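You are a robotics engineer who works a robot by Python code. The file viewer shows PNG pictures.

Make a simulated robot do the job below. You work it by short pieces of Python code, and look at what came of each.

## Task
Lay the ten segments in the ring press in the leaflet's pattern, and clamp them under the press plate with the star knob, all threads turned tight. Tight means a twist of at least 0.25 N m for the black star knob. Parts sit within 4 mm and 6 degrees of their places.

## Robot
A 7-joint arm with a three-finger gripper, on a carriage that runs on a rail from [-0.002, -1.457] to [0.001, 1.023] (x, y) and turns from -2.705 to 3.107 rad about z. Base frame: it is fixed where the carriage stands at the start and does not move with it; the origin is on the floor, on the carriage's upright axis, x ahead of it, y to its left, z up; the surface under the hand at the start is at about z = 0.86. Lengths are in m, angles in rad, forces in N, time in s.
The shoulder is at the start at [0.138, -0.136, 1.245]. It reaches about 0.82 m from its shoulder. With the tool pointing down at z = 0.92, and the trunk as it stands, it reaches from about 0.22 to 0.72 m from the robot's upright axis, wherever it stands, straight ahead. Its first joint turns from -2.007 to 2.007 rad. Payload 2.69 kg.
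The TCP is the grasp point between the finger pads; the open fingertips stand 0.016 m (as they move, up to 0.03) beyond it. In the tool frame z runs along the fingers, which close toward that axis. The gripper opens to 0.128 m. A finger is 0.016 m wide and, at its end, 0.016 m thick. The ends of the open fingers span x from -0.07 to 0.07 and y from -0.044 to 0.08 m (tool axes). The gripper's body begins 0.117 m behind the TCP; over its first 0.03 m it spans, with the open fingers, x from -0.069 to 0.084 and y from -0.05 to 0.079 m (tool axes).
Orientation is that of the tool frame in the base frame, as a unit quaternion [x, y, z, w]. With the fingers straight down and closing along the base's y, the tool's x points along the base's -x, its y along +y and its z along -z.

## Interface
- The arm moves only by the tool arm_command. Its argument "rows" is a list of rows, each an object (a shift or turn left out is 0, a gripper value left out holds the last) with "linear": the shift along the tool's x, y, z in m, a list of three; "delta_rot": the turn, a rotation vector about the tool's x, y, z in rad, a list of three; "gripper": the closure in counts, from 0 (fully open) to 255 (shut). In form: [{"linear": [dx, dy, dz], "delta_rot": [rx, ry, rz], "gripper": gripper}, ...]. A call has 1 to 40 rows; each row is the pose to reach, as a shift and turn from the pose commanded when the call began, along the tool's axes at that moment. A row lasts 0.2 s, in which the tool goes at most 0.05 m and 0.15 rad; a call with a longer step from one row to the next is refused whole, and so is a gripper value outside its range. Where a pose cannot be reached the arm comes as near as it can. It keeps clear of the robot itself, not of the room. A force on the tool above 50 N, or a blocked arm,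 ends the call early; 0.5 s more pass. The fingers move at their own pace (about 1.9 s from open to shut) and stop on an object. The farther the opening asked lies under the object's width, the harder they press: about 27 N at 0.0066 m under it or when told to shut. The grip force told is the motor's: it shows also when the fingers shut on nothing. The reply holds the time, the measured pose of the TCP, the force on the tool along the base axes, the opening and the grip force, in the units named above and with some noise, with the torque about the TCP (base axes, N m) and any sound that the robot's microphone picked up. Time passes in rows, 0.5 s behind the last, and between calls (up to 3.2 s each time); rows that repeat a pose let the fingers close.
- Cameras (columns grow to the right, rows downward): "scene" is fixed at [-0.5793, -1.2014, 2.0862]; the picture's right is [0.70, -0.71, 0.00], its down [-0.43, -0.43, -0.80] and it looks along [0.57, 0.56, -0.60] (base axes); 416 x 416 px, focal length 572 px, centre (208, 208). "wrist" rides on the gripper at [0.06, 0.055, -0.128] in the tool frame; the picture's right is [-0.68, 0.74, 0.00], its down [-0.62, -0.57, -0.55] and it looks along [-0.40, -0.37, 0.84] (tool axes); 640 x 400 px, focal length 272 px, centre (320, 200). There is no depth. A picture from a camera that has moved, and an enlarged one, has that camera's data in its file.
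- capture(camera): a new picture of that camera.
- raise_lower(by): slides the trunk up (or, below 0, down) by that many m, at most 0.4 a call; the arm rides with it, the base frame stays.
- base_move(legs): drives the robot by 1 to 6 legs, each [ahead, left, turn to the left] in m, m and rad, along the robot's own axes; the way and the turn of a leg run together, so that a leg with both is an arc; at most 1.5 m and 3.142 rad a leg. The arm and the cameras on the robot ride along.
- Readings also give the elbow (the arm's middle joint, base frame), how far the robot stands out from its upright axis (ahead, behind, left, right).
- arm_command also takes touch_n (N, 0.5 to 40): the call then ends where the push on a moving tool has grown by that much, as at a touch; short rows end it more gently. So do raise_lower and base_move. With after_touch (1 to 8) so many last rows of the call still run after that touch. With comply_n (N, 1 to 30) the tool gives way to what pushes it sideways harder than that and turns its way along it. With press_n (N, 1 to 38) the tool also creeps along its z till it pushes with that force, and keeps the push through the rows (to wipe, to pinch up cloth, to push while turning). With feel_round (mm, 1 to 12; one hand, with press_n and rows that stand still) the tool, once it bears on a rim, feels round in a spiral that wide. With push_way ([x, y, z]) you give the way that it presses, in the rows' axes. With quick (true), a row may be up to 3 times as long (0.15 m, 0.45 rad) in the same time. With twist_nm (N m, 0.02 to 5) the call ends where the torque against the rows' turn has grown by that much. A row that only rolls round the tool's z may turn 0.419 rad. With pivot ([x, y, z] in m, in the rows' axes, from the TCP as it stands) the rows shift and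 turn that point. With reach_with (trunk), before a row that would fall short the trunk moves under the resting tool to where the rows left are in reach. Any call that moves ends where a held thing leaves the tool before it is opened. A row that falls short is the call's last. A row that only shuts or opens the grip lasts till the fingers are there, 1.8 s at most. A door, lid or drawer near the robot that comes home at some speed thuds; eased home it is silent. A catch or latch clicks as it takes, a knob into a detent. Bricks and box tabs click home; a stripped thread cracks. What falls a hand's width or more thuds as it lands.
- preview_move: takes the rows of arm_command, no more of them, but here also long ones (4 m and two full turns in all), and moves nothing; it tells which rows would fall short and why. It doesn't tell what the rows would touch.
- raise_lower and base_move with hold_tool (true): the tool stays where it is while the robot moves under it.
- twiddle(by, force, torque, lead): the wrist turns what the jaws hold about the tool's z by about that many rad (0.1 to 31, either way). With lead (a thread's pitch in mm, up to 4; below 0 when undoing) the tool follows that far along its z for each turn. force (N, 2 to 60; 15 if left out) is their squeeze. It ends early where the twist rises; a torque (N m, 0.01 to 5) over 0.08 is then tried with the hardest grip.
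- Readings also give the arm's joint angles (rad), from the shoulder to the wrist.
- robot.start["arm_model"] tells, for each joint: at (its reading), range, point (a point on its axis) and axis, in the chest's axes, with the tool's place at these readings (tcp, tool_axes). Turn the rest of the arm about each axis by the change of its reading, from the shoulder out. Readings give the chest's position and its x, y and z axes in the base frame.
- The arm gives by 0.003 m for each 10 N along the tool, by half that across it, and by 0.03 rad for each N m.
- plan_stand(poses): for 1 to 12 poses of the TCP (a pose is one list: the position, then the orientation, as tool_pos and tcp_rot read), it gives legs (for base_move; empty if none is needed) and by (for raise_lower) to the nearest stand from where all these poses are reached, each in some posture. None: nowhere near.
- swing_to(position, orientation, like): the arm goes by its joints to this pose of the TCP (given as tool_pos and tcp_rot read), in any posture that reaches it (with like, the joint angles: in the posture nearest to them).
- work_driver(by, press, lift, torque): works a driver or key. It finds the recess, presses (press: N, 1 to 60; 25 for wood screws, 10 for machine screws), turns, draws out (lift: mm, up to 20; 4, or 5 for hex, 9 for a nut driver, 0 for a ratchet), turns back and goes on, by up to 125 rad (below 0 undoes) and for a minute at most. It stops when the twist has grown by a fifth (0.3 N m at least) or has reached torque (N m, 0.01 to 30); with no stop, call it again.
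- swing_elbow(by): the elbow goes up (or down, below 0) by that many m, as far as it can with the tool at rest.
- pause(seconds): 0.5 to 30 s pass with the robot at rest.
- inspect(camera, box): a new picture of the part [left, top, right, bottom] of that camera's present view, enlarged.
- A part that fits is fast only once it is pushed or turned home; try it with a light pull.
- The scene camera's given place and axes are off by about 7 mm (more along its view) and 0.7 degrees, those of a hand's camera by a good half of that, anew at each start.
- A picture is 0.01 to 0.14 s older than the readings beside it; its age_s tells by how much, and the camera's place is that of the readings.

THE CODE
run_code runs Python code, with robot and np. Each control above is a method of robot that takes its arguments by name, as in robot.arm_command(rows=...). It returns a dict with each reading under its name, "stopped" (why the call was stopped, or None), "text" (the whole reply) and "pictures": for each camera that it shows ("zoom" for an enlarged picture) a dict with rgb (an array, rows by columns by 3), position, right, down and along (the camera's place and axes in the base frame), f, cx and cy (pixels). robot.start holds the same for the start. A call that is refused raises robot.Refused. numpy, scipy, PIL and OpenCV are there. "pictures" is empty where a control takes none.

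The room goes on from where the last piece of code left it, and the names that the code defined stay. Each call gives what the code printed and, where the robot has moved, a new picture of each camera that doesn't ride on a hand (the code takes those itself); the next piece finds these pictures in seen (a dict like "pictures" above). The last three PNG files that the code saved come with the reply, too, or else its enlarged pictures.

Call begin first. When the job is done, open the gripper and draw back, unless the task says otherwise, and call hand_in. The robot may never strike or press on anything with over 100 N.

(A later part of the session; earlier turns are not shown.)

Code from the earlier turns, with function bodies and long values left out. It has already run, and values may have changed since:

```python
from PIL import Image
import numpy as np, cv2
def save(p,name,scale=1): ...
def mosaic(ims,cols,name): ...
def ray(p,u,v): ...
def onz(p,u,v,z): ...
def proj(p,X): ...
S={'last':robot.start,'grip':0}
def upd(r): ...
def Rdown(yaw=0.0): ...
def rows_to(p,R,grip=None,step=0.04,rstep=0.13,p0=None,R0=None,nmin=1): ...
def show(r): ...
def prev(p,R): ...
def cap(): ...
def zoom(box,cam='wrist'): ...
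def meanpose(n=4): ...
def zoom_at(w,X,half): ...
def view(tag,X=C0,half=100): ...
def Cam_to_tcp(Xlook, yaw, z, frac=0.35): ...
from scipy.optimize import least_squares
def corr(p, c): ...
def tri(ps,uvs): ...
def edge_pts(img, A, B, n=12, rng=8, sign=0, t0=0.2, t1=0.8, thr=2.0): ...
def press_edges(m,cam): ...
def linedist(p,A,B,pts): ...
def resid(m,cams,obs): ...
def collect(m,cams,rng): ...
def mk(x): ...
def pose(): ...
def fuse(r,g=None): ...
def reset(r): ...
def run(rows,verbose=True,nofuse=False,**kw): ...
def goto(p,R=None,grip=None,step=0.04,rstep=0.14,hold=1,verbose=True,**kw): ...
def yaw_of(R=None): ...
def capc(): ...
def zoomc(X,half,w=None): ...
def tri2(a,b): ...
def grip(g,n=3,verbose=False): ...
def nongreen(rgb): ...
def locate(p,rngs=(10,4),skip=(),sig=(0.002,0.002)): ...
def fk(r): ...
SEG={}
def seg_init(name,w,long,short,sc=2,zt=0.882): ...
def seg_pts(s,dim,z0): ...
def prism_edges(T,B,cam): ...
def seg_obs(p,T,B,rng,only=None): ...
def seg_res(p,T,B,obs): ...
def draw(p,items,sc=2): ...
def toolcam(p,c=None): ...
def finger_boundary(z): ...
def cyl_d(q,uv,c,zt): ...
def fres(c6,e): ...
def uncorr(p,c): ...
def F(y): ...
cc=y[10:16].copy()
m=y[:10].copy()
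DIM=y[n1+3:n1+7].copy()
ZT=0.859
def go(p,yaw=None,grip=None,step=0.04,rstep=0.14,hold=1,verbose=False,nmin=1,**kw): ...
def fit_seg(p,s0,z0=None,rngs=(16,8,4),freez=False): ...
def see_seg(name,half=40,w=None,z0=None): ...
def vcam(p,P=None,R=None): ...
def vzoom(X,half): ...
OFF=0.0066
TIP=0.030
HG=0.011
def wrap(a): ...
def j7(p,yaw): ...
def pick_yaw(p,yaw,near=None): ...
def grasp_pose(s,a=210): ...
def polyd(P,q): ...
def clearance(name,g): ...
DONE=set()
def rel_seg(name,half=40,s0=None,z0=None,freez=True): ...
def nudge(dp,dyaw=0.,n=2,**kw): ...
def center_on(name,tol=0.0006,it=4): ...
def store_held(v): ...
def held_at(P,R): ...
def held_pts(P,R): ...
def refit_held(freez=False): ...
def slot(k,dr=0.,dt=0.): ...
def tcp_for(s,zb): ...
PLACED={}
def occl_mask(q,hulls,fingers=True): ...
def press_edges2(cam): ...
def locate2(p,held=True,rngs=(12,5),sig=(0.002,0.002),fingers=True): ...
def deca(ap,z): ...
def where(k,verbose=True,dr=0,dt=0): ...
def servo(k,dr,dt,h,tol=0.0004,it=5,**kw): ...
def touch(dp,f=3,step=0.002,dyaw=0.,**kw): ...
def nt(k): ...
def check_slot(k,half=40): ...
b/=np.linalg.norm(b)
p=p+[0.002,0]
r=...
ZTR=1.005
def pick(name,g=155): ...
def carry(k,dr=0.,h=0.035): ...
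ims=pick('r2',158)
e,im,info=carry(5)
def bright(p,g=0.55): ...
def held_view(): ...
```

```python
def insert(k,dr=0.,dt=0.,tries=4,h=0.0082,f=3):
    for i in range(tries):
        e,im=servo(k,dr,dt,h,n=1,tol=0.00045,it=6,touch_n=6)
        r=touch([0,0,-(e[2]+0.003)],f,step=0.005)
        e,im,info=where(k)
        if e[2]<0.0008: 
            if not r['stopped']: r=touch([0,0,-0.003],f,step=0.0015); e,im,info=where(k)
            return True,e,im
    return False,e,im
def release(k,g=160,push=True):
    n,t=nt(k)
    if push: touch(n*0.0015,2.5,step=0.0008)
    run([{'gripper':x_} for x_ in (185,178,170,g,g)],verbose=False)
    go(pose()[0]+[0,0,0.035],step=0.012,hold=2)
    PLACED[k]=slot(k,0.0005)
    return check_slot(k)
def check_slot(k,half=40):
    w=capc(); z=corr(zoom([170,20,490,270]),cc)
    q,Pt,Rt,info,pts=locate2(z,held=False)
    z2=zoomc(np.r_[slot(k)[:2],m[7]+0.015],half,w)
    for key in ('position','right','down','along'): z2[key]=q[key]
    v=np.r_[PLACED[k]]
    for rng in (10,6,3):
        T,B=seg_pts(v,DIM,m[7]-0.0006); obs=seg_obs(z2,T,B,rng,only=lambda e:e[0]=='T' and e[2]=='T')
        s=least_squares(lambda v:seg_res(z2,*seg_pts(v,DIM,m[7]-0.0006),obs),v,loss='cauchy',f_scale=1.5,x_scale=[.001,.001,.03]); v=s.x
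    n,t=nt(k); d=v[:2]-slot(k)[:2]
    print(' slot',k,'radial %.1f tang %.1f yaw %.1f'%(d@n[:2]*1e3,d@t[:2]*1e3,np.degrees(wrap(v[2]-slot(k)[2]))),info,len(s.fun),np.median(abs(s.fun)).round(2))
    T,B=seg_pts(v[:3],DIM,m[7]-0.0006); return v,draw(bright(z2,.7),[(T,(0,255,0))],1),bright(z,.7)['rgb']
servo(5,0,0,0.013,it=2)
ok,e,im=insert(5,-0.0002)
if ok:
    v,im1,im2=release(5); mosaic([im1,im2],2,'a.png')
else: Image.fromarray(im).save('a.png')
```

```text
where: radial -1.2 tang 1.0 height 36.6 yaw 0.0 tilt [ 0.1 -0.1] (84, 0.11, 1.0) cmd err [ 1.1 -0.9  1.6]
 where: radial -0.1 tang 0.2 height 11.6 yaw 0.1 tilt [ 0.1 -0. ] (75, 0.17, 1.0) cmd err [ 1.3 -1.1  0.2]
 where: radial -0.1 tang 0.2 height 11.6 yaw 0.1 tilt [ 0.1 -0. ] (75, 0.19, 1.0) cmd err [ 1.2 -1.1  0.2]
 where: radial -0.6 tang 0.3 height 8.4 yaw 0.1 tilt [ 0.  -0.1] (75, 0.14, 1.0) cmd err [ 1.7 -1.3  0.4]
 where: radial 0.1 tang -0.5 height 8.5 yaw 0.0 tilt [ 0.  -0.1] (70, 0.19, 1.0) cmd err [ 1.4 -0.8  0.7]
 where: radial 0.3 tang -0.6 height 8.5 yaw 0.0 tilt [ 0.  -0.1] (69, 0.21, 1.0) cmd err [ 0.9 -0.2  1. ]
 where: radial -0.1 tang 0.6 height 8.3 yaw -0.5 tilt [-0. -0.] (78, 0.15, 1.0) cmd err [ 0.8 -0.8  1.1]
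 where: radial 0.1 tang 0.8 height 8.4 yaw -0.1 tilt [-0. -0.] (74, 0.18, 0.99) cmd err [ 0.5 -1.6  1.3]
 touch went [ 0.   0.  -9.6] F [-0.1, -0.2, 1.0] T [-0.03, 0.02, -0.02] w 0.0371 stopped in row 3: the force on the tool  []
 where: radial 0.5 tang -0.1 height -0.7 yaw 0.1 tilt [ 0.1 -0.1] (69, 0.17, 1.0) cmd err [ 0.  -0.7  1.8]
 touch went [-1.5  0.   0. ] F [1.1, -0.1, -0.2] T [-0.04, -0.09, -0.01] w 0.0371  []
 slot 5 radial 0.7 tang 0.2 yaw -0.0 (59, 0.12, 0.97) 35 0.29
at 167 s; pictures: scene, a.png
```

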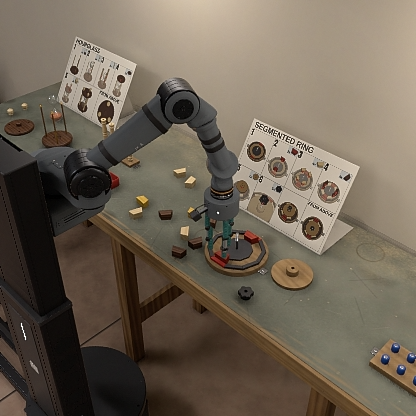

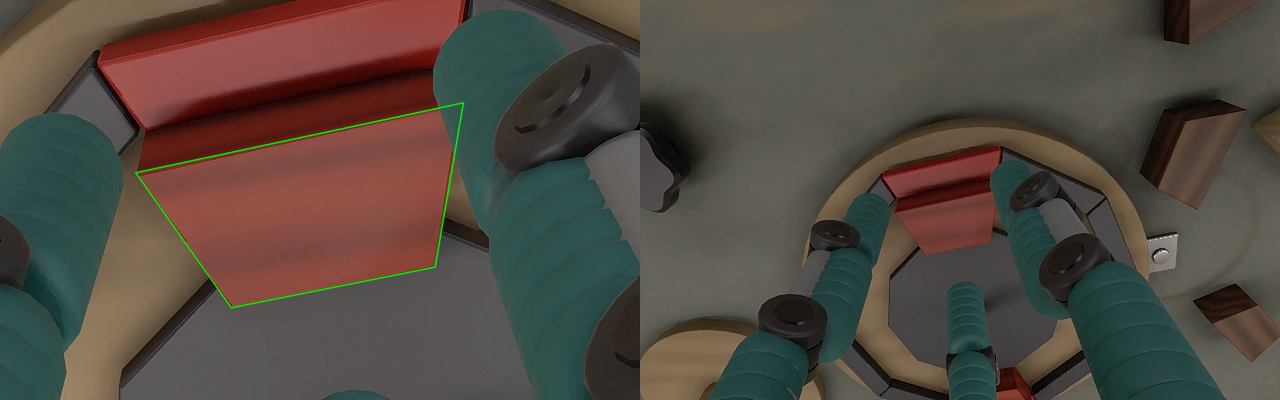

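```python
S['a']=210
def grasp_pose(s,a=None):
    a=S['a'] if a is None else a
    n=np.array([np.cos(s[2]),np.sin(s[2])]); p=s[:2]+OFF*n
    return p,pick_yaw(p,s[2]+np.radians(a))
def carry(k,dr=0.,dt=0.,h=0.035):
    p,yw=tcp_for(slot(k,dr,dt),m[7]+h); print('place yaw',round(yw,2),'j7',round(j7(p,yw),2))
    r=go([p[0],p[1],ZTR],yw,hold=0)
    if r['stopped']: raise RuntimeError(r['text'])
    r=go(p,yw,step=0.03,hold=2); print(r['joint angles'])
    return where(k)
S['a']=330
ims=pick('l1',162)
e,im,info=carry(9,0.002,-0.002)
mosaic(ims,2,'a.png'); Image.fromarray(im).save('b.png'); Image.fromarray(held_view()).save('c.png')
```

```text
l1 clear [('d1', 52.3), ('y1', 46.0), ('d1', 5.7)] yaw -1.35 j7 1.05
 rel l1 d [1.6 2. ] dyaw 0.3 z 0.8583 prior 0.8584 (44, 0.93)
 touch went [  0.    0.  -20.1] F [-0.6, -0.9, 0.6] T [-0.04, -0.02, -0.02] w 0.0468  []
 rel l1 d [-2.5 -1.1] dyaw -0.3 z 0.8579 prior 0.8587 (42, 0.88)
   off [-2.3 -0.9] -0.2
 rel l1 d [ 0.2 -0.5] dyaw -0.2 z 0.8577 prior 0.858 (43, 0.88)
   off [ 0.2 -0.6] -0.2
 rel l1 d [0. 0.] dyaw 0.0 z 0.8577 prior 0.858 (39, 0.9)
 grip 0.0379 25.7 [0.3, -0.4, -0.3]
 rel l1 d [-1.2 -0.2] dyaw 0.2 z 0.8577 prior 0.8577 (40, 0.97)
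held [ 5.2 -4.4 42.3] 30.0
 held refit [ 0. -0.  0.] 0.1 (39, 0.95)
 lifted 0.0368 25.2
place yaw -1.15 j7 0.23
[1.213, -0.7, 0.977, 1.454, -0.211, 0.822, 0.421]
 where: radial 2.6 tang -3.3 height 36.9 yaw -0.0 tilt [ 0.2 -0. ] (64, 0.12, 0.98) cmd err [-0.2 -1.3  1.7]
at 182 s; pictures: scene, a.png, b.png, c.png
```

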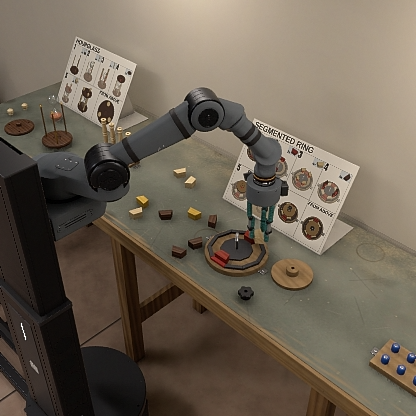

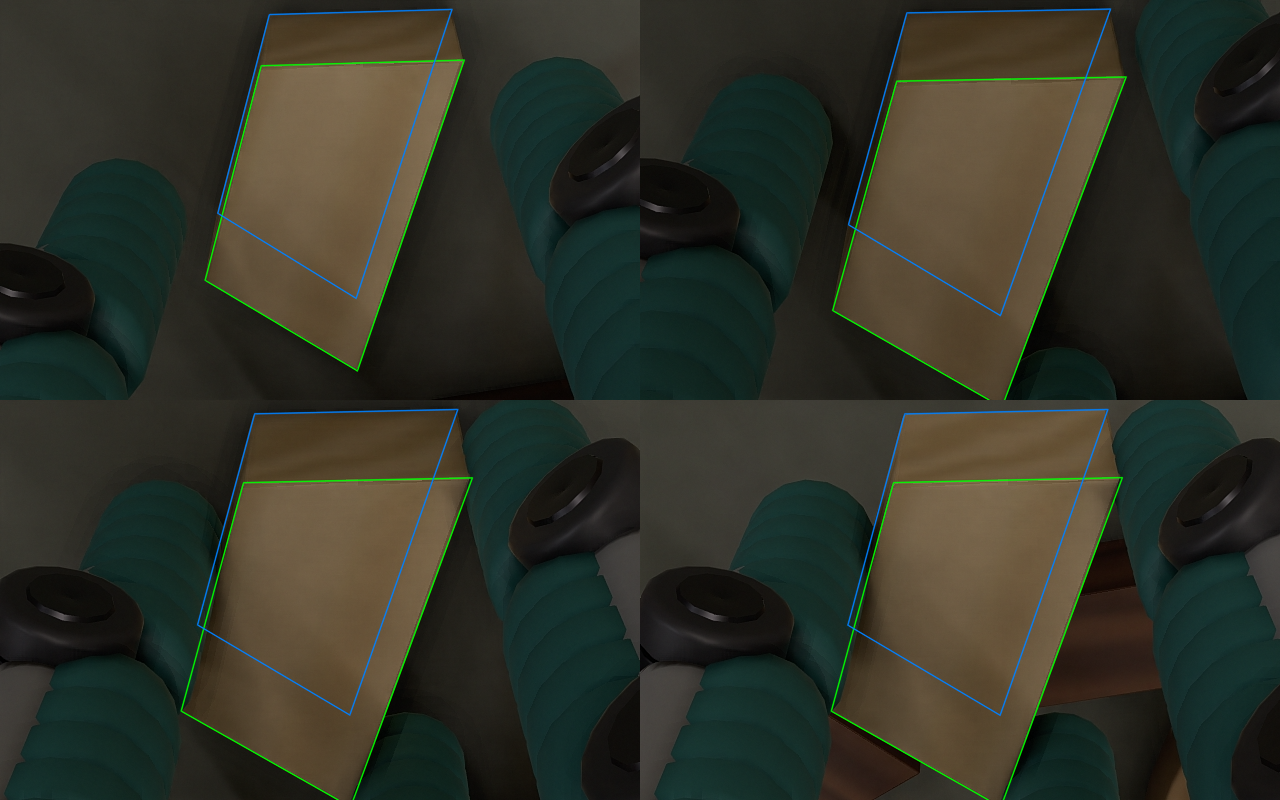

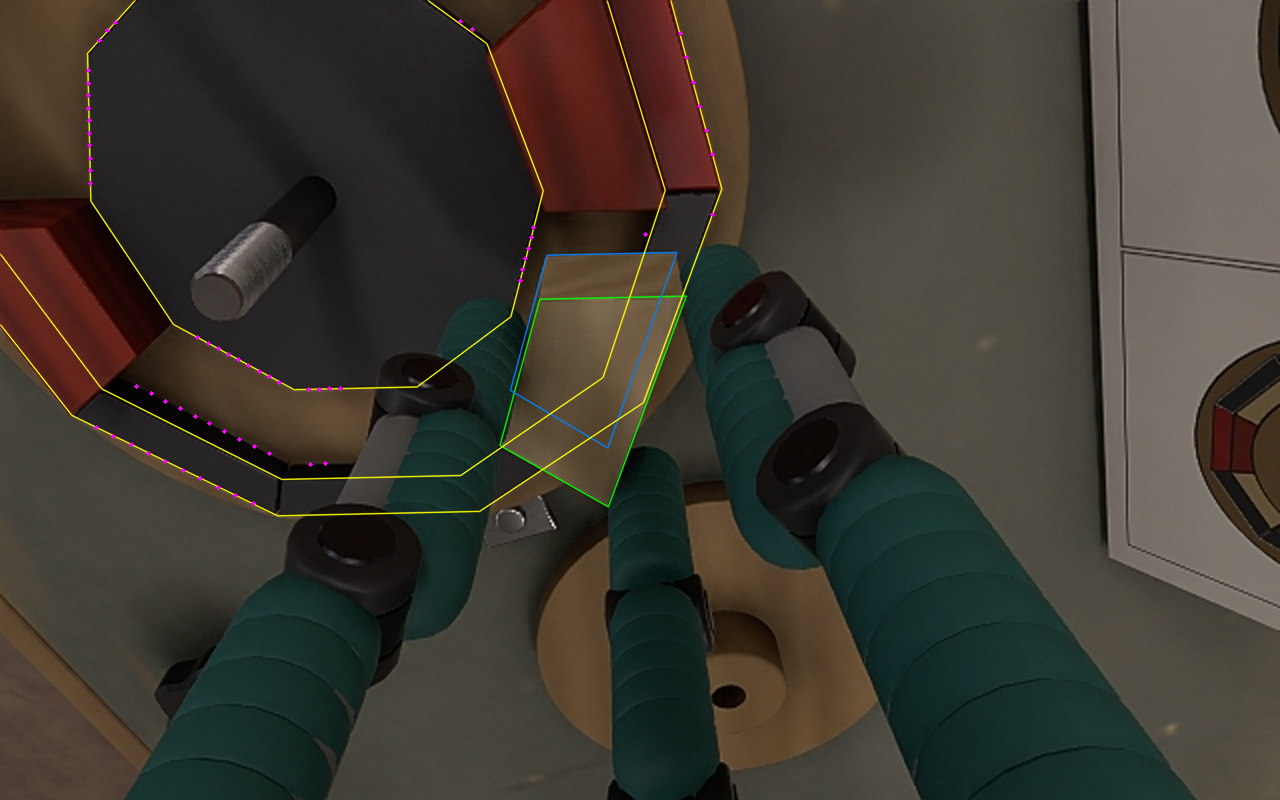

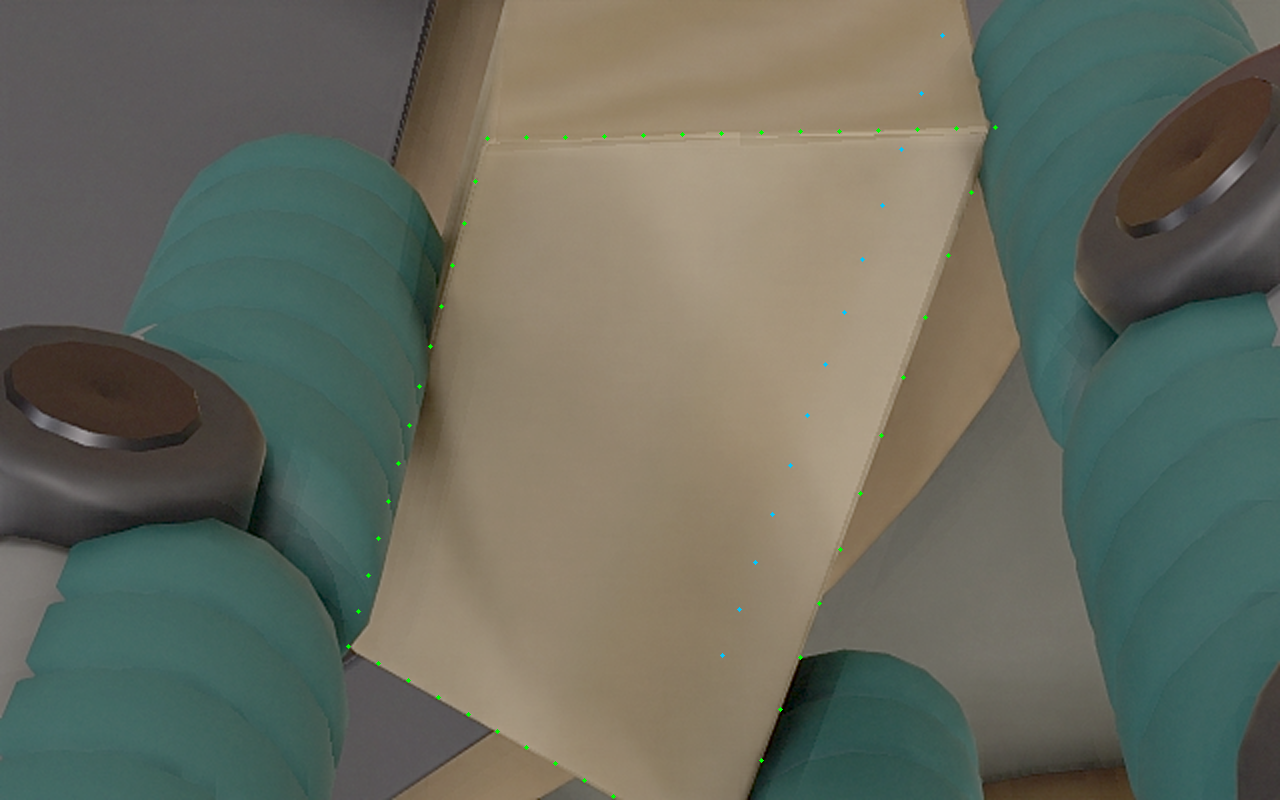

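```python
def rebias(dz=0.0009):
    P,R=pose(); s,z0=held_at(P,R); z,wv,real=vzoom(np.r_[s[:2],z0+0.013],45)
    v,info=fit_seg(z,s,z0+dz,rngs=(10,5),freez=False); print(' rebias',((v[:2]-s[:2])*1e3).round(1),np.degrees(wrap(v[2]-s[2])).round(1),info); store_held(v)
rebias()
def place(k,dr0,dt0,dt=0.,dr=0.0001):
    servo(k,dr0,dt0,0.028,it=3,tol=0.0008,n=1)
    r=touch([0,0,-0.0175],3,step=0.004)
    if r['stopped']:
        e,im,info=where(k); Image.fromarray(im).save('a.png'); raise RuntimeError('touched on the way down')
    ok,e,im=insert(k,dr,dt,h=0.0092)
    return ok,e,im
def insert(k,dr=0.,dt=0.,tries=4,h=0.0092,f=3):
    for i in range(tries):
        e,im=servo(k,dr,dt,h,n=1,tol=0.00045,it=5,touch_n=6)
        r=touch([0,0,-(e[2]+0.002)],f,step=0.005)
        e,im,info=where(k)
        if e[2]<0.0018: 
            if not r['stopped']: r=touch([0,0,-0.003],f,step=0.0015); e,im,info=where(k)
            return True,e,im
    return False,e,im
ok,e,im=place(9,0.002,-0.002)
Image.fromarray(im).save('b.png')
if ok:
    v,im1,im2=release(9); mosaic([im1,im2],2,'a.png')
```

```text
rebias [-0.   0.3] 0.2 (41, 0.63)
held [ 5.5 -4.2 41.4] 30.2
 where: radial 2.4 tang -3.0 height 37.8 yaw 0.2 tilt [ 0.2 -0. ] (64, 0.13, 0.98) cmd err [-0.2 -1.3  1.7]
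 where: radial 2.5 tang -0.2 height 27.7 yaw 0.3 tilt [0.1 0. ] (64, 0.13, 1.0) cmd err [ 1.4 -0.1  1.4]
 where: radial 1.9 tang -2.6 height 29.3 yaw -0.4 tilt [0.3 0. ] (67, 0.13, 0.99) cmd err [ 0.8 -0.6  2.7]
 touch went [  0.    0.  -17.5] F [-0.3, 0.0, -0.6] T [0.02, 0.01, 0.01] w 0.0372  []
 where: radial 2.5 tang -2.0 height 11.4 yaw -0.4 tilt [0.2 0.1] (70, 0.14, 0.97) cmd err [ 1.7 -0.6  2.3]
 where: radial 0.2 tang 0.5 height 10.4 yaw 0.3 tilt [0.2 0. ] (71, 0.13, 0.97) cmd err [ 2.1 -0.1  3.5]
 where: radial 0.2 tang -0.3 height 9.3 yaw -0.3 tilt [0.3 0. ] (70, 0.1, 0.97) cmd err [ 1.9 -0.4  3.6]
 touch went [ 0.   0.  -7.2] F [0.9, -0.1, 0.7] T [-0.03, 0.03, 0.03] w 0.0372 stopped in row 3: the force on the tool  []
 where: radial -0.6 tang -0.3 height 0.1 yaw -0.3 tilt [0.2 0. ] (57, 0.14, 1.0) cmd err [1.3 0.1 1.7]
 touch went [ 1.2 -0.9  0. ] F [0.7, 0.2, -0.4] T [0.01, -0.03, 0.05] w 0.0372  []
 slot 9 radial 0.4 tang -0.8 yaw -0.3 (94, 0.09, 1.0) 30 0.13
at 190 s; pictures: scene, b.png, a.png
```

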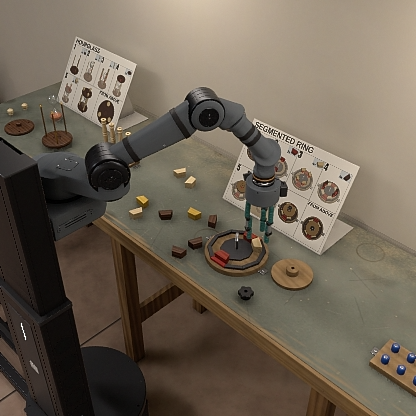

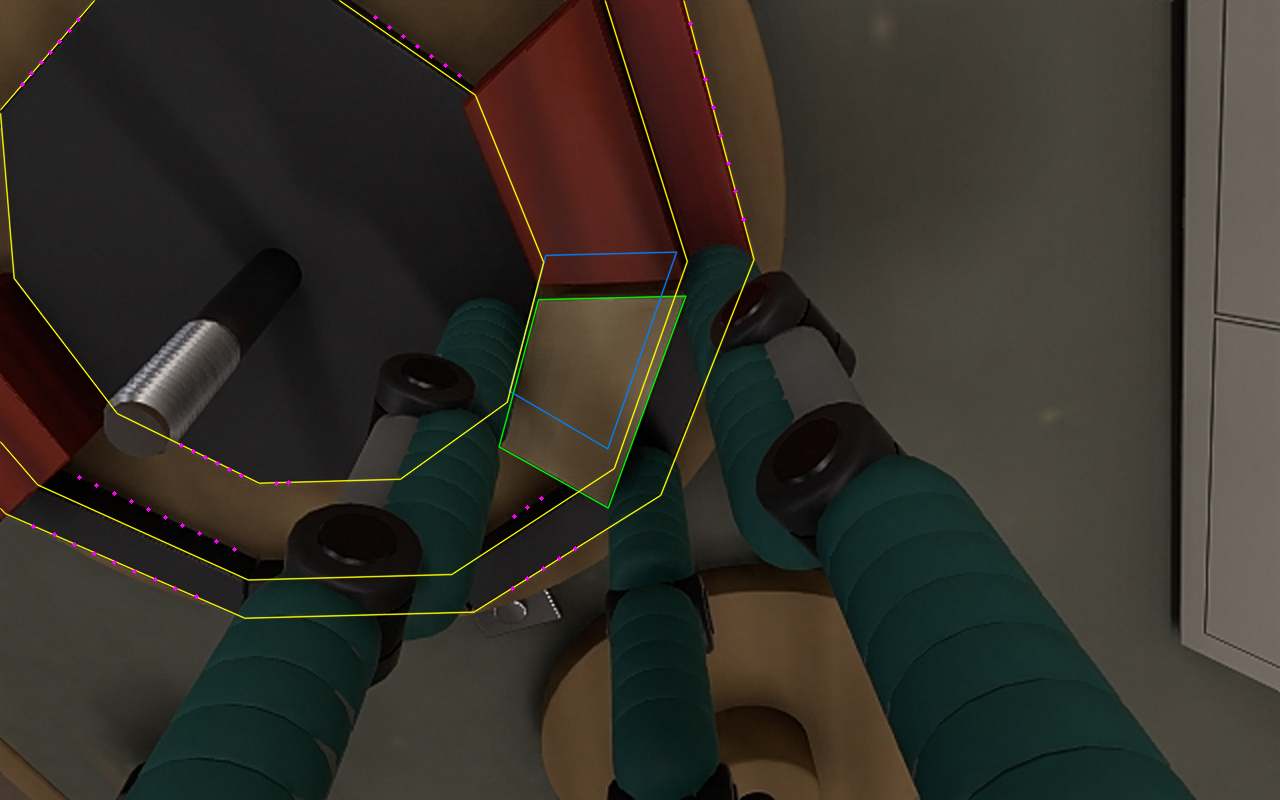

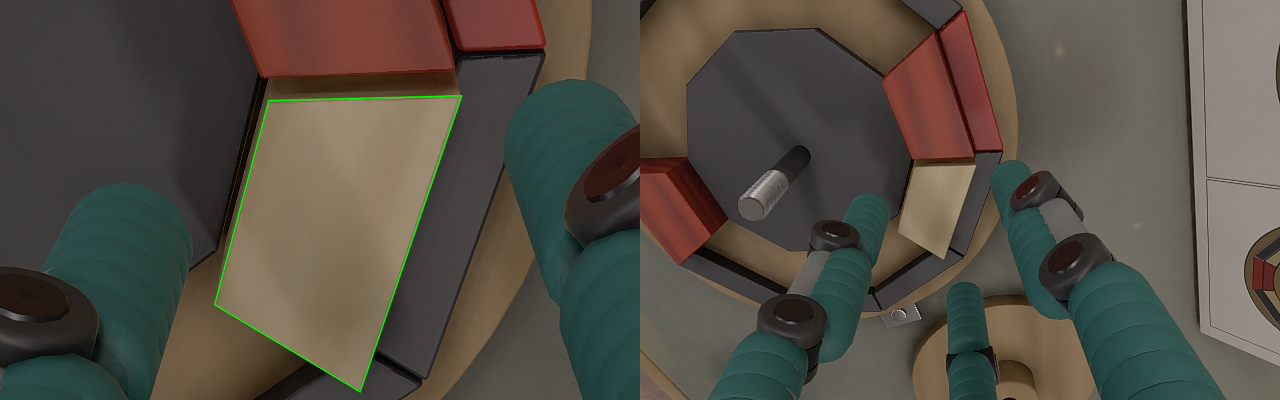

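```python
def survey(yaw=None,z=1.02,move=True):
    if move:
        yaw=S['yaw'] if yaw is None else yaw
        p=Cam_to_tcp(np.r_[m[:2],0.89],yaw,z,0.33)
        go([*pose()[0][:2],max(pose()[0][2],ZTR)],hold=0)
        go(p,yaw,grip=0,hold=7)
    w=capc(); zz=zoomc(np.r_[m[:2],0.885],105,w)
    q,Pt,Rt,info,pts=locate2(zz,held=False,fingers=False); print(info)
    items=[]
    for k in sorted(PLACED):
        z2=zoomc(np.r_[slot(k)[:2],m[7]+0.02],35,w)
        for key in ('position','right','down','along'): z2[key]=q[key]
        v=np.r_[PLACED[k]]
        for rng in (14,7,4):
            T,B=seg_pts(v,DIM,m[7]-0.0003); obs=seg_obs(z2,T,B,rng,only=lambda e:e[0]=='T' and e[2]=='T')
            s=least_squares(lambda v:np.r_[seg_res(z2,*seg_pts(v,DIM,m[7]-0.0003),obs),(v-PLACED[k])/[.005,.005,.1]],v,loss='cauchy',f_scale=1.5,x_scale=[.001,.001,.03]); v=s.x
        n,t=nt(k); d=v[:2]-slot(k)[:2]; PLACED[k]=v
        print(' slot',k,'radial %.1f tang %.1f yaw %.1f'%(d@n[:2]*1e3,d@t[:2]*1e3,np.degrees(wrap(v[2]-slot(k)[2]))),len(s.fun),np.median(abs(s.fun)).round(2))
        items.append((seg_pts(v,DIM,m[7]-0.0003)[0],(0,255,0)))
    return draw(bright(q,.7),items,2),cv2.resize(bright(q,.7)['rgb'],None,fx=2,fy=2,interpolation=cv2.INTER_CUBIC)
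im,raw=survey(-0.8); Image.fromarray(im).save('a.png')
```

```text
(208, 0.09, 1.0)
 slot 0 radial -0.2 tang 1.8 yaw 0.5 43 0.37
 slot 5 radial 0.8 tang 0.1 yaw 1.3 42 1.08
 slot 9 radial 0.2 tang -0.7 yaw -0.2 43 0.08
at 193 s; pictures: scene, a.png
```

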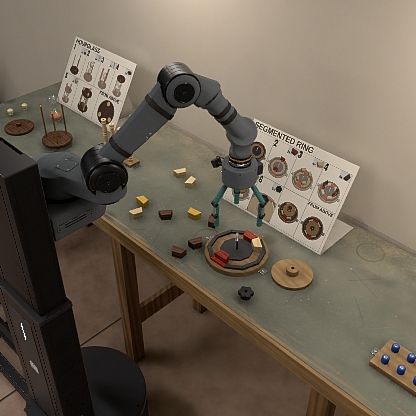

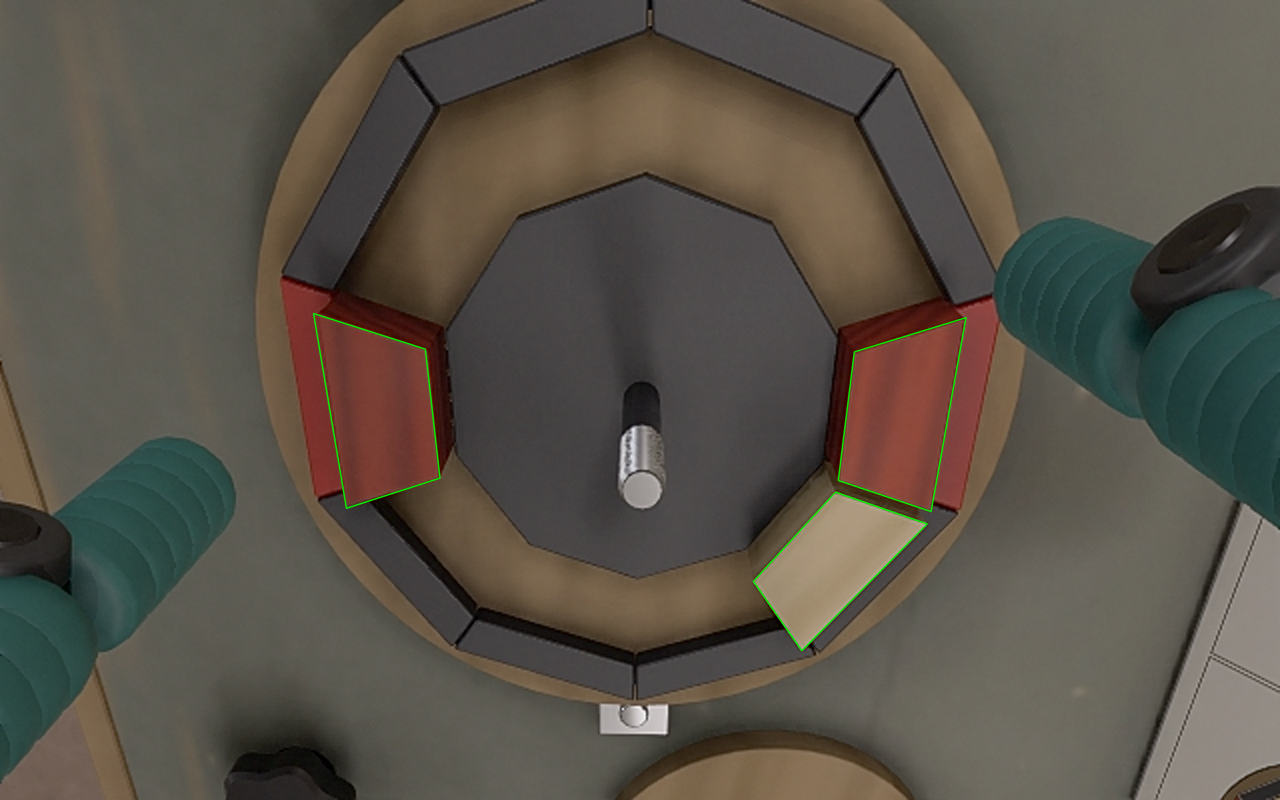

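```python
def prelook(name,others=(),z=0.98):
    p,yw=grasp_pose(SEG[name])
    go([*pose()[0][:2],max(pose()[0][2],ZTR)],hold=0)
    go([*p,ZTR],yw,grip=0,hold=0); go([*p,z],yw,hold=4); w=capc()
    ims=[see_seg(n,40,w) for n in (name,)+tuple(others)]
    for g in (155,163,168): print(g,clearance(name,g))
    return ims+[w['rgb']]
ims=prelook('l2',('y2','d4')); mosaic(ims,2,'a.png')
```

```text
l2 [0.3415 0.0513 1.2586 0.859 ] (44, 1.0) moved [1.  1.3] -2.2
y2 [0.4003 0.0875 3.0199 0.859 ] (58, 0.98) moved [1.  1.1] -1.6
d4 [ 0.4062 -0.0236  0.9167  0.859 ] (44, 1.0) moved [0.3 0.8] 0.5
155 [('y2', 56.9), ('y2', 57.3), ('y2', 1.4)]
163 [('y2', 55.3), ('y2', 55.8), ('y2', 3.4)]
168 [('y2', 54.3), ('y2', 54.8), ('y2', 4.6)]
at 198 s; pictures: scene, a.png
```

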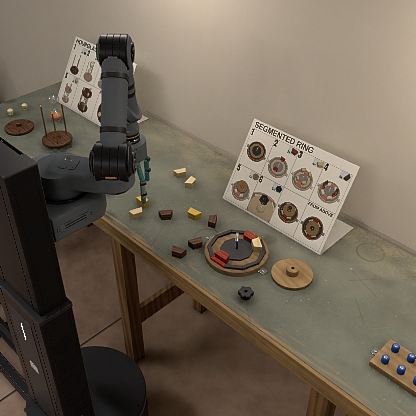

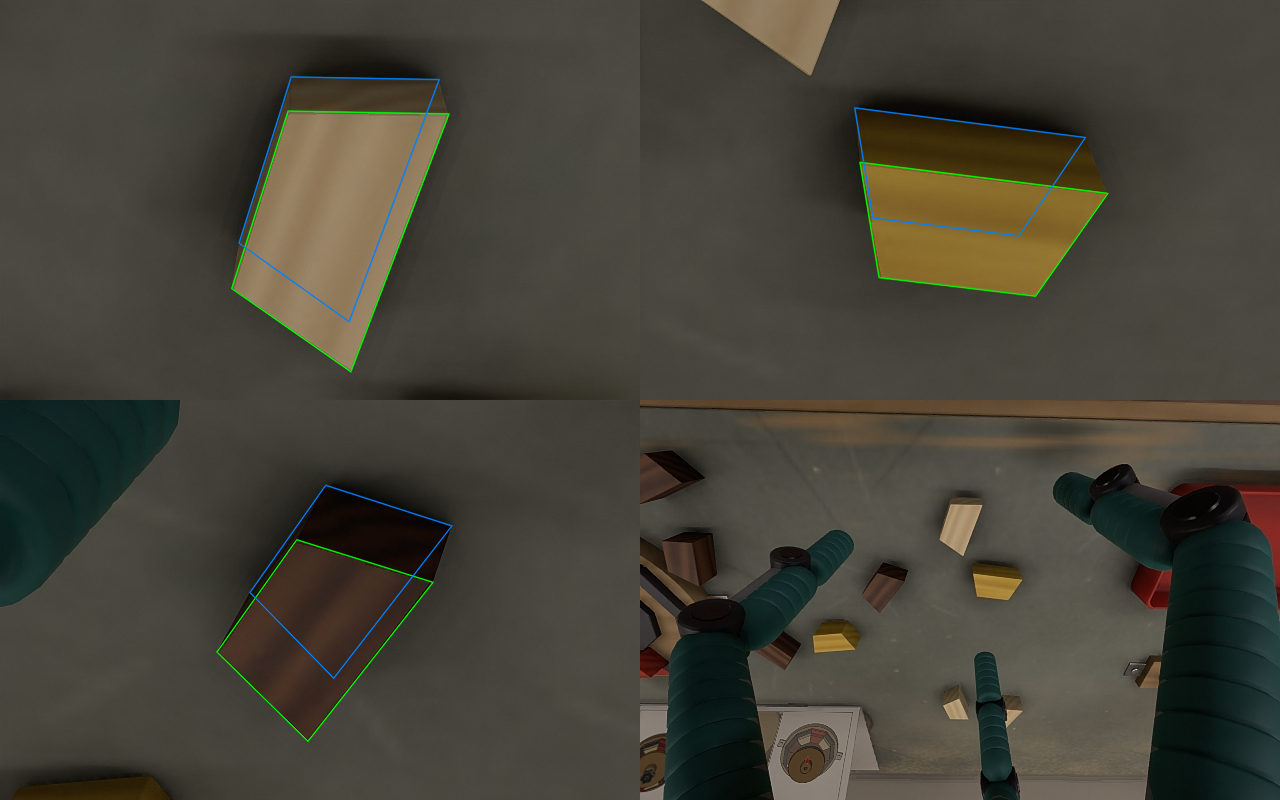

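```python
ims=pick('l2',161); rebias()
e,im,info=carry(1,0.002,0.004)
ok,e,im=place(1,0.002,0.004,dt=0.0)
Image.fromarray(im).save('b.png')
if ok:
    v,im1,im2=release(1); mosaic([ims[1],ims[3],im1,im2],2,'a.png')
```

```text
l2 clear [('y2', 55.7), ('y2', 56.2), ('y2', 2.9)] yaw 0.73 j7 -0.08
 rel l2 d [-1.1  2.7] dyaw 0.1 z 0.8592 prior 0.8592 (44, 0.98)
 touch went [  0.    0.  -20.1] F [-0.1, -0.2, 0.5] T [0.02, 0.01, 0.02] w 0.0471  []
 rel l2 d [-0.7 -2.2] dyaw 0.1 z 0.8631 prior 0.8589 (36, 0.64)
   off [-1. -2.] 0.1
 rel l2 d [ 1.4 -1.3] dyaw -0.4 z 0.8576 prior 0.8577 (42, 0.95)
   off [ 1.5 -1.4] -0.4
 rel l2 d [-0.2  0. ] dyaw 0.1 z 0.8577 prior 0.8582 (38, 0.95)
   off [-0.3  0. ] 0.1
 rel l2 d [ 0. -0.] dyaw -0.0 z 0.8577 prior 0.8582 (38, 0.95)
 grip 0.0367 26.3 [0.4, -0.7, -0.9]
 rel l2 d [-0.1 -0.1] dyaw -0.1 z 0.8577 prior 0.8577 (34, 0.97)
held [ 6.  -3.1 42.3] 30.1
 held refit [ 0.  0. -0.] 0.0 (43, 0.86)
 lifted 0.0367 25.8
 rebias [-0.3 -0.1] -0.0 (43, 0.65)
held [ 6.3 -2.9 41.4] 30.1
place yaw 0.1 j7 -0.79
[1.199, -0.873, 0.848, 1.693, -0.176, 0.698, -0.607]
 where: radial 1.2 tang 3.6 height 35.8 yaw -0.3 tilt [0.1 0.1] (98, 0.14, 1.0) cmd err [-0.2 -0.8  0.9]
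 where: radial 1.2 tang 3.6 height 35.8 yaw -0.3 tilt [0.1 0. ] (98, 0.15, 1.0) cmd err [-0.2 -0.8  0.9]
 where: radial 2.1 tang 3.4 height 27.6 yaw 0.2 tilt [-0.1  0.1] (96, 0.13, 1.0) cmd err [ 0.4 -1.3  0.5]
 touch went [  0.    0.  -17.5] F [-0.7, 0.1, 0.3] T [0.02, 0.04, -0.01] w 0.0367  []
 where: radial 2.2 tang 3.5 height 10.0 yaw 0.2 tilt [ 0. -0.] (84, 0.15, 0.99) cmd err [ 0.2 -1.   0.4]
 where: radial 0.4 tang -0.4 height 10.2 yaw -0.3 tilt [-0.1  0.1] (78, 0.16, 0.97) cmd err [ 0.8 -1.4  1.4]
 where: radial 0.4 tang 0.3 height 8.9 yaw 0.2 tilt [-0.1  0.1] (78, 0.15, 0.97) cmd err [ 0.9 -0.8  1. ]
 where: radial 0.5 tang -0.5 height 8.9 yaw 0.2 tilt [-0.1  0.1] (78, 0.16, 0.99) cmd err [ 1.5 -1.   0.8]
 where: radial -0.5 tang 0.4 height 9.9 yaw -0.3 tilt [-0.   0.1] (81, 0.17, 0.98) cmd err [ 0.7 -1.1  1.4]
 touch went [  0.    0.  -10.5] F [0.1, 0.6, 1.1] T [-0.01, 0.04, 0.0] w 0.0367 stopped in row 3: the force on the tool  []
 where: radial -0.6 tang 2.0 height -0.2 yaw -0.2 tilt [-0.  0.] (66, 0.17, 1.0) cmd err [-0.2  0.2  1.8]
 touch went [1.2 0.9 0. ] F [-1.7, -1.9, 0.1] T [-0.04, 0.03, -0.01] w 0.0367  []
 slot 1 radial 0.6 tang 0.6 yaw 0.0 (120, 0.13, 1.0) 30 0.14
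at 221 s; pictures: scene, b.png, a.png
```

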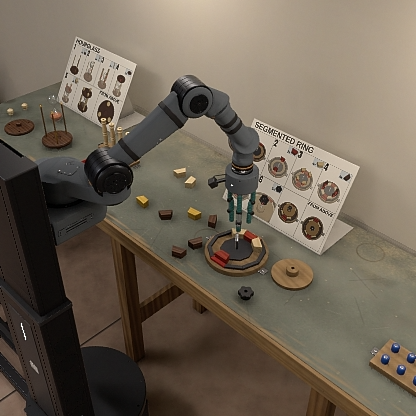

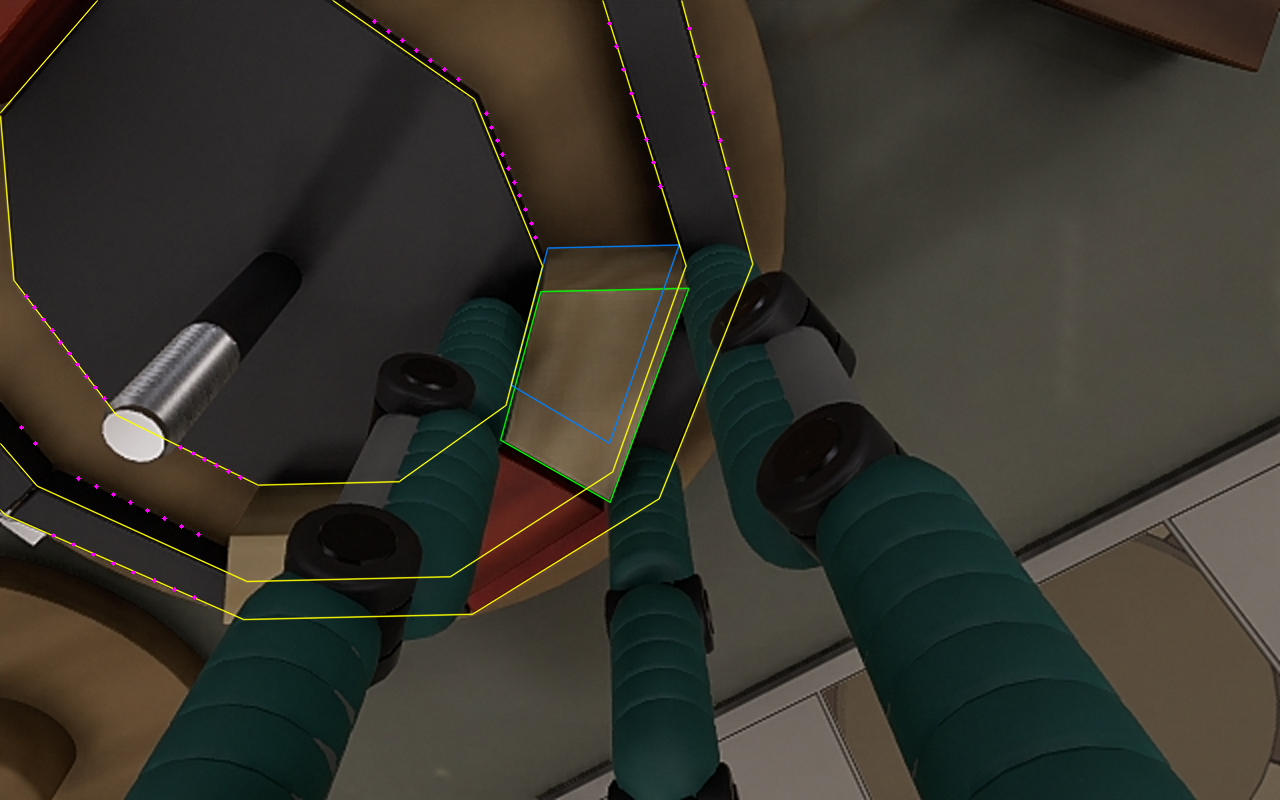

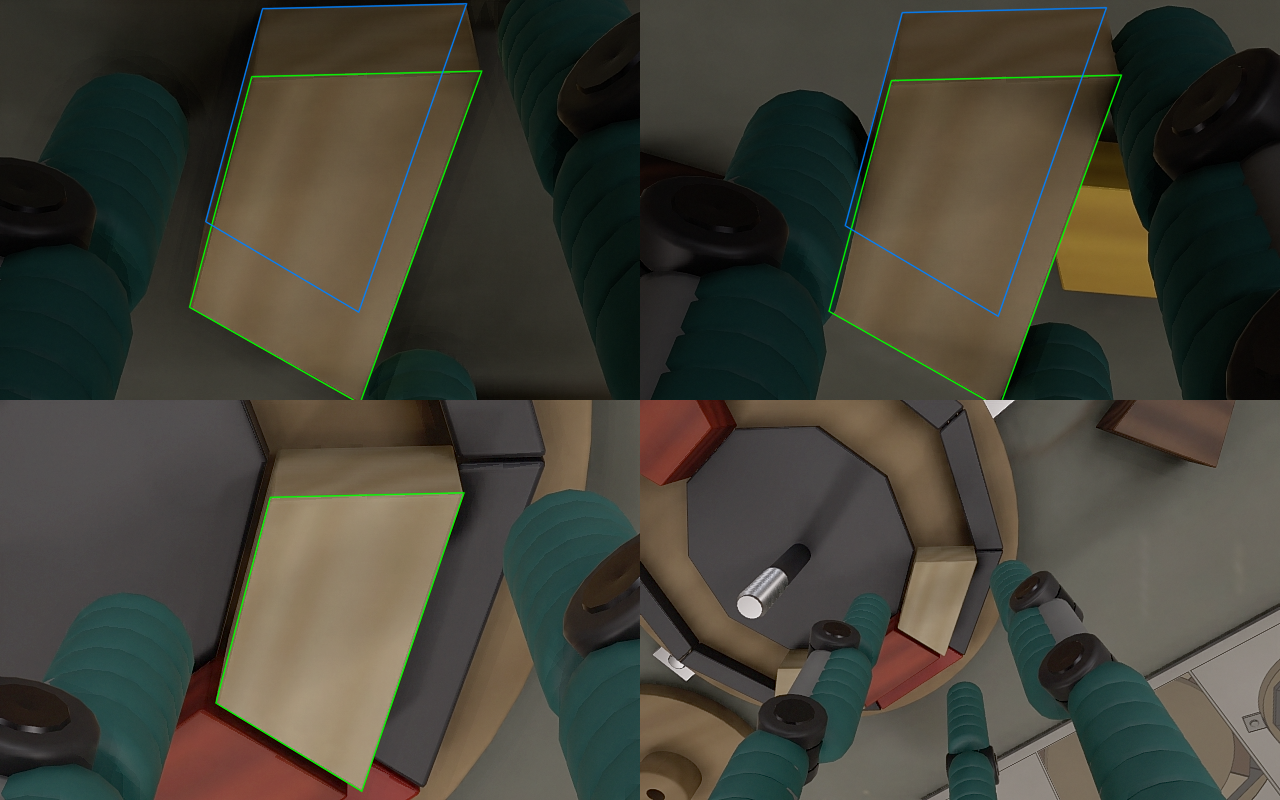

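```python
S['a']=210
ims0=prelook('l4',('l3',))
ims=pick('l4',155); rebias()
e,im,info=carry(4,0.002,-0.003)
ok,e,im=place(4,0.002,-0.003,dt=-0.0003)
Image.fromarray(im).save('b.png')
if ok:
    v,im1,im2=release(4); mosaic([ims0[0],ims0[1],ims[1],ims[3],im1,im2],2,'a.png')
```

```text
l4 [0.5972 0.0509 1.8702 0.859 ] (58, 0.91) moved [0.2 0.2] 0.5
l3 [0.6121 0.122  1.1476 0.859 ] (30, 1.0) moved [ 1.5 -0.1] -0.6
155 [('l3', 72.3), ('l3', 52.4), ('l3', 15.1)]
163 [('l3', 70.5), ('l3', 51.8), ('l3', 16.8)]
168 [('l3', 69.4), ('l3', 51.5), ('l3', 17.9)]
l4 clear [('l3', 72.3), ('l3', 52.4), ('l3', 15.1)] yaw -0.75 j7 0.98
 rel l4 d [-2.6  0.4] dyaw 0.1 z 0.8577 prior 0.8586 (56, 0.89)
 touch went [  0.    0.  -19.9] F [-1.1, 0.1, -0.1] T [-0.01, 0.02, 0.01] w 0.0504  []
 rel l4 d [3.4 0.6] dyaw 0.0 z 0.8584 prior 0.8581 (48, 0.88)
   off [2.7 0.4] 0.1
 rel l4 d [-0.3 -0.1] dyaw 0.0 z 0.8593 prior 0.8592 (48, 0.88)
   off [-0.3 -0.1] 0.0
 rel l4 d [-0. -0.] dyaw -0.0 z 0.8593 prior 0.8592 (49, 0.88)
 grip 0.0366 25.9 [0.4, 0.5, 0.1]
 rel l4 d [0.1 0. ] dyaw 0.0 z 0.8593 prior 0.8593 (27, 1.0)
held [-5.6 -3.4 40.7] 150.0
 held refit [ 0.  0. -0.] 0.1 (28, 0.96)
 lifted 0.0366 25.7
 rebias [0.1 0.5] 0.2 (27, 0.93)
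held [-5.3 -3.  39.8] 150.2
place yaw -0.11 j7 -0.75
[1.405, -1.026, 0.698, 2.098, -0.105, 0.4, -0.365]
 where: radial -0.6 tang -2.4 height 37.6 yaw -0.2 tilt [-0. -0.] (76, 0.11, 1.0) cmd err [ 1.9 -2.   2.3]
 where: radial -0.7 tang -2.4 height 37.6 yaw -0.2 tilt [-0.  -0.1] (76, 0.1, 1.0) cmd err [ 1.9 -1.9  2.3]
 where: radial 2.2 tang -2.8 height 28.1 yaw 0.4 tilt [ 0.1 -0.2] (70, 0.1, 1.0) cmd err [ 1.5 -1.9  2.4]
 where: radial 2.4 tang -2.9 height 28.2 yaw -0.2 tilt [-0.  -0.2] (71, 0.11, 1.0) cmd err [ 1.3 -1.6  2.6]
 touch went [  0.    0.  -17.5] F [-0.6, -0.2, -0.4] T [-0.01, 0.04, -0.01] w 0.0366  []
 where: radial 0.9 tang -3.4 height 9.1 yaw -0.1 tilt [-0.  -0.2] (60, 0.1, 0.95) cmd err [ 2.8 -2.1  1. ]
 where: radial 0.4 tang 0.1 height 9.1 yaw -0.2 tilt [ 0.  -0.1] (66, 0.11, 0.97) cmd err [ 2.3 -2.3  0.9]
 where: radial 0.5 tang 0.1 height 9.1 yaw 0.4 tilt [-0.  -0.1] (64, 0.14, 0.97) cmd err [ 1.8 -2.4  0.8]
 where: radial -0.6 tang 0.3 height 9.1 yaw -0.3 tilt [-0.  -0.1] (72, 0.12, 0.97) cmd err [ 2.  -3.3  0.7]
 where: radial 0.9 tang -0.7 height 8.8 yaw 0.3 tilt [-0.  -0.1] (61, 0.14, 0.95) cmd err [ 1.6 -2.5  0.3]
 touch went [ 0.   0.  -1.4] F [-0.1, -0.2, 0.2] T [0.02, 0.03, -0.02] w 0.0366 stopped in row 3: the force on the tool  []
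 where: radial 1.1 tang -0.9 height 7.4 yaw 0.3 tilt [ 0.  -0.1] (60, 0.1, 0.97) cmd err [ 1.5 -2.2  0.3]
 where: radial 1.1 tang -0.9 height 7.3 yaw 0.3 tilt [ 0.  -0.1] (60, 0.13, 0.97) cmd err [ 1.5 -2.2  0.2]
 where: radial -0.3 tang -0.7 height 9.1 yaw -0.1 tilt [ 0. -0.] (67, 0.13, 0.97) cmd err [ 2.  -2.1  0.1]
 where: radial -0.2 tang 0.4 height 9.8 yaw -0.1 tilt [ 0.  -0.1] (69, 0.09, 1.0) cmd err [ 1.9 -2.8  0.7]
 where: radial -0.4 tang -0.7 height 8.8 yaw -0.2 tilt [-0.  -0.1] (67, 0.13, 0.97) cmd err [ 2.6 -2.9  0.3]
 where: radial 1.0 tang 0.2 height 9.9 yaw 0.3 tilt [-0.1 -0.1] (64, 0.12, 0.97) cmd err [ 1.5 -2.7  0.9]
 touch went [  0.    0.  -11.1] F [-0.1, -0.1, 0.6] T [0.0, -0.02, -0.02] w 0.0366 stopped in row 3: the force on the tool  []
 where: radial 0.8 tang -0.8 height -0.1 yaw 0.3 tilt [ 0.1 -0.1] (57, 0.12, 1.0) cmd err [ 2.2 -2.1  2.1]
 touch went [0. 0. 0.] F [1.2, 0.1, 0.3] T [0.0, -0.06, -0.01] w 0.0366 stopped in row 2: the force on the tool  []
 slot 4 radial 0.5 tang -0.5 yaw 0.1 (61, 0.11, 0.95) 33 0.12
at 251 s; pictures: scene, b.png, a.png
```

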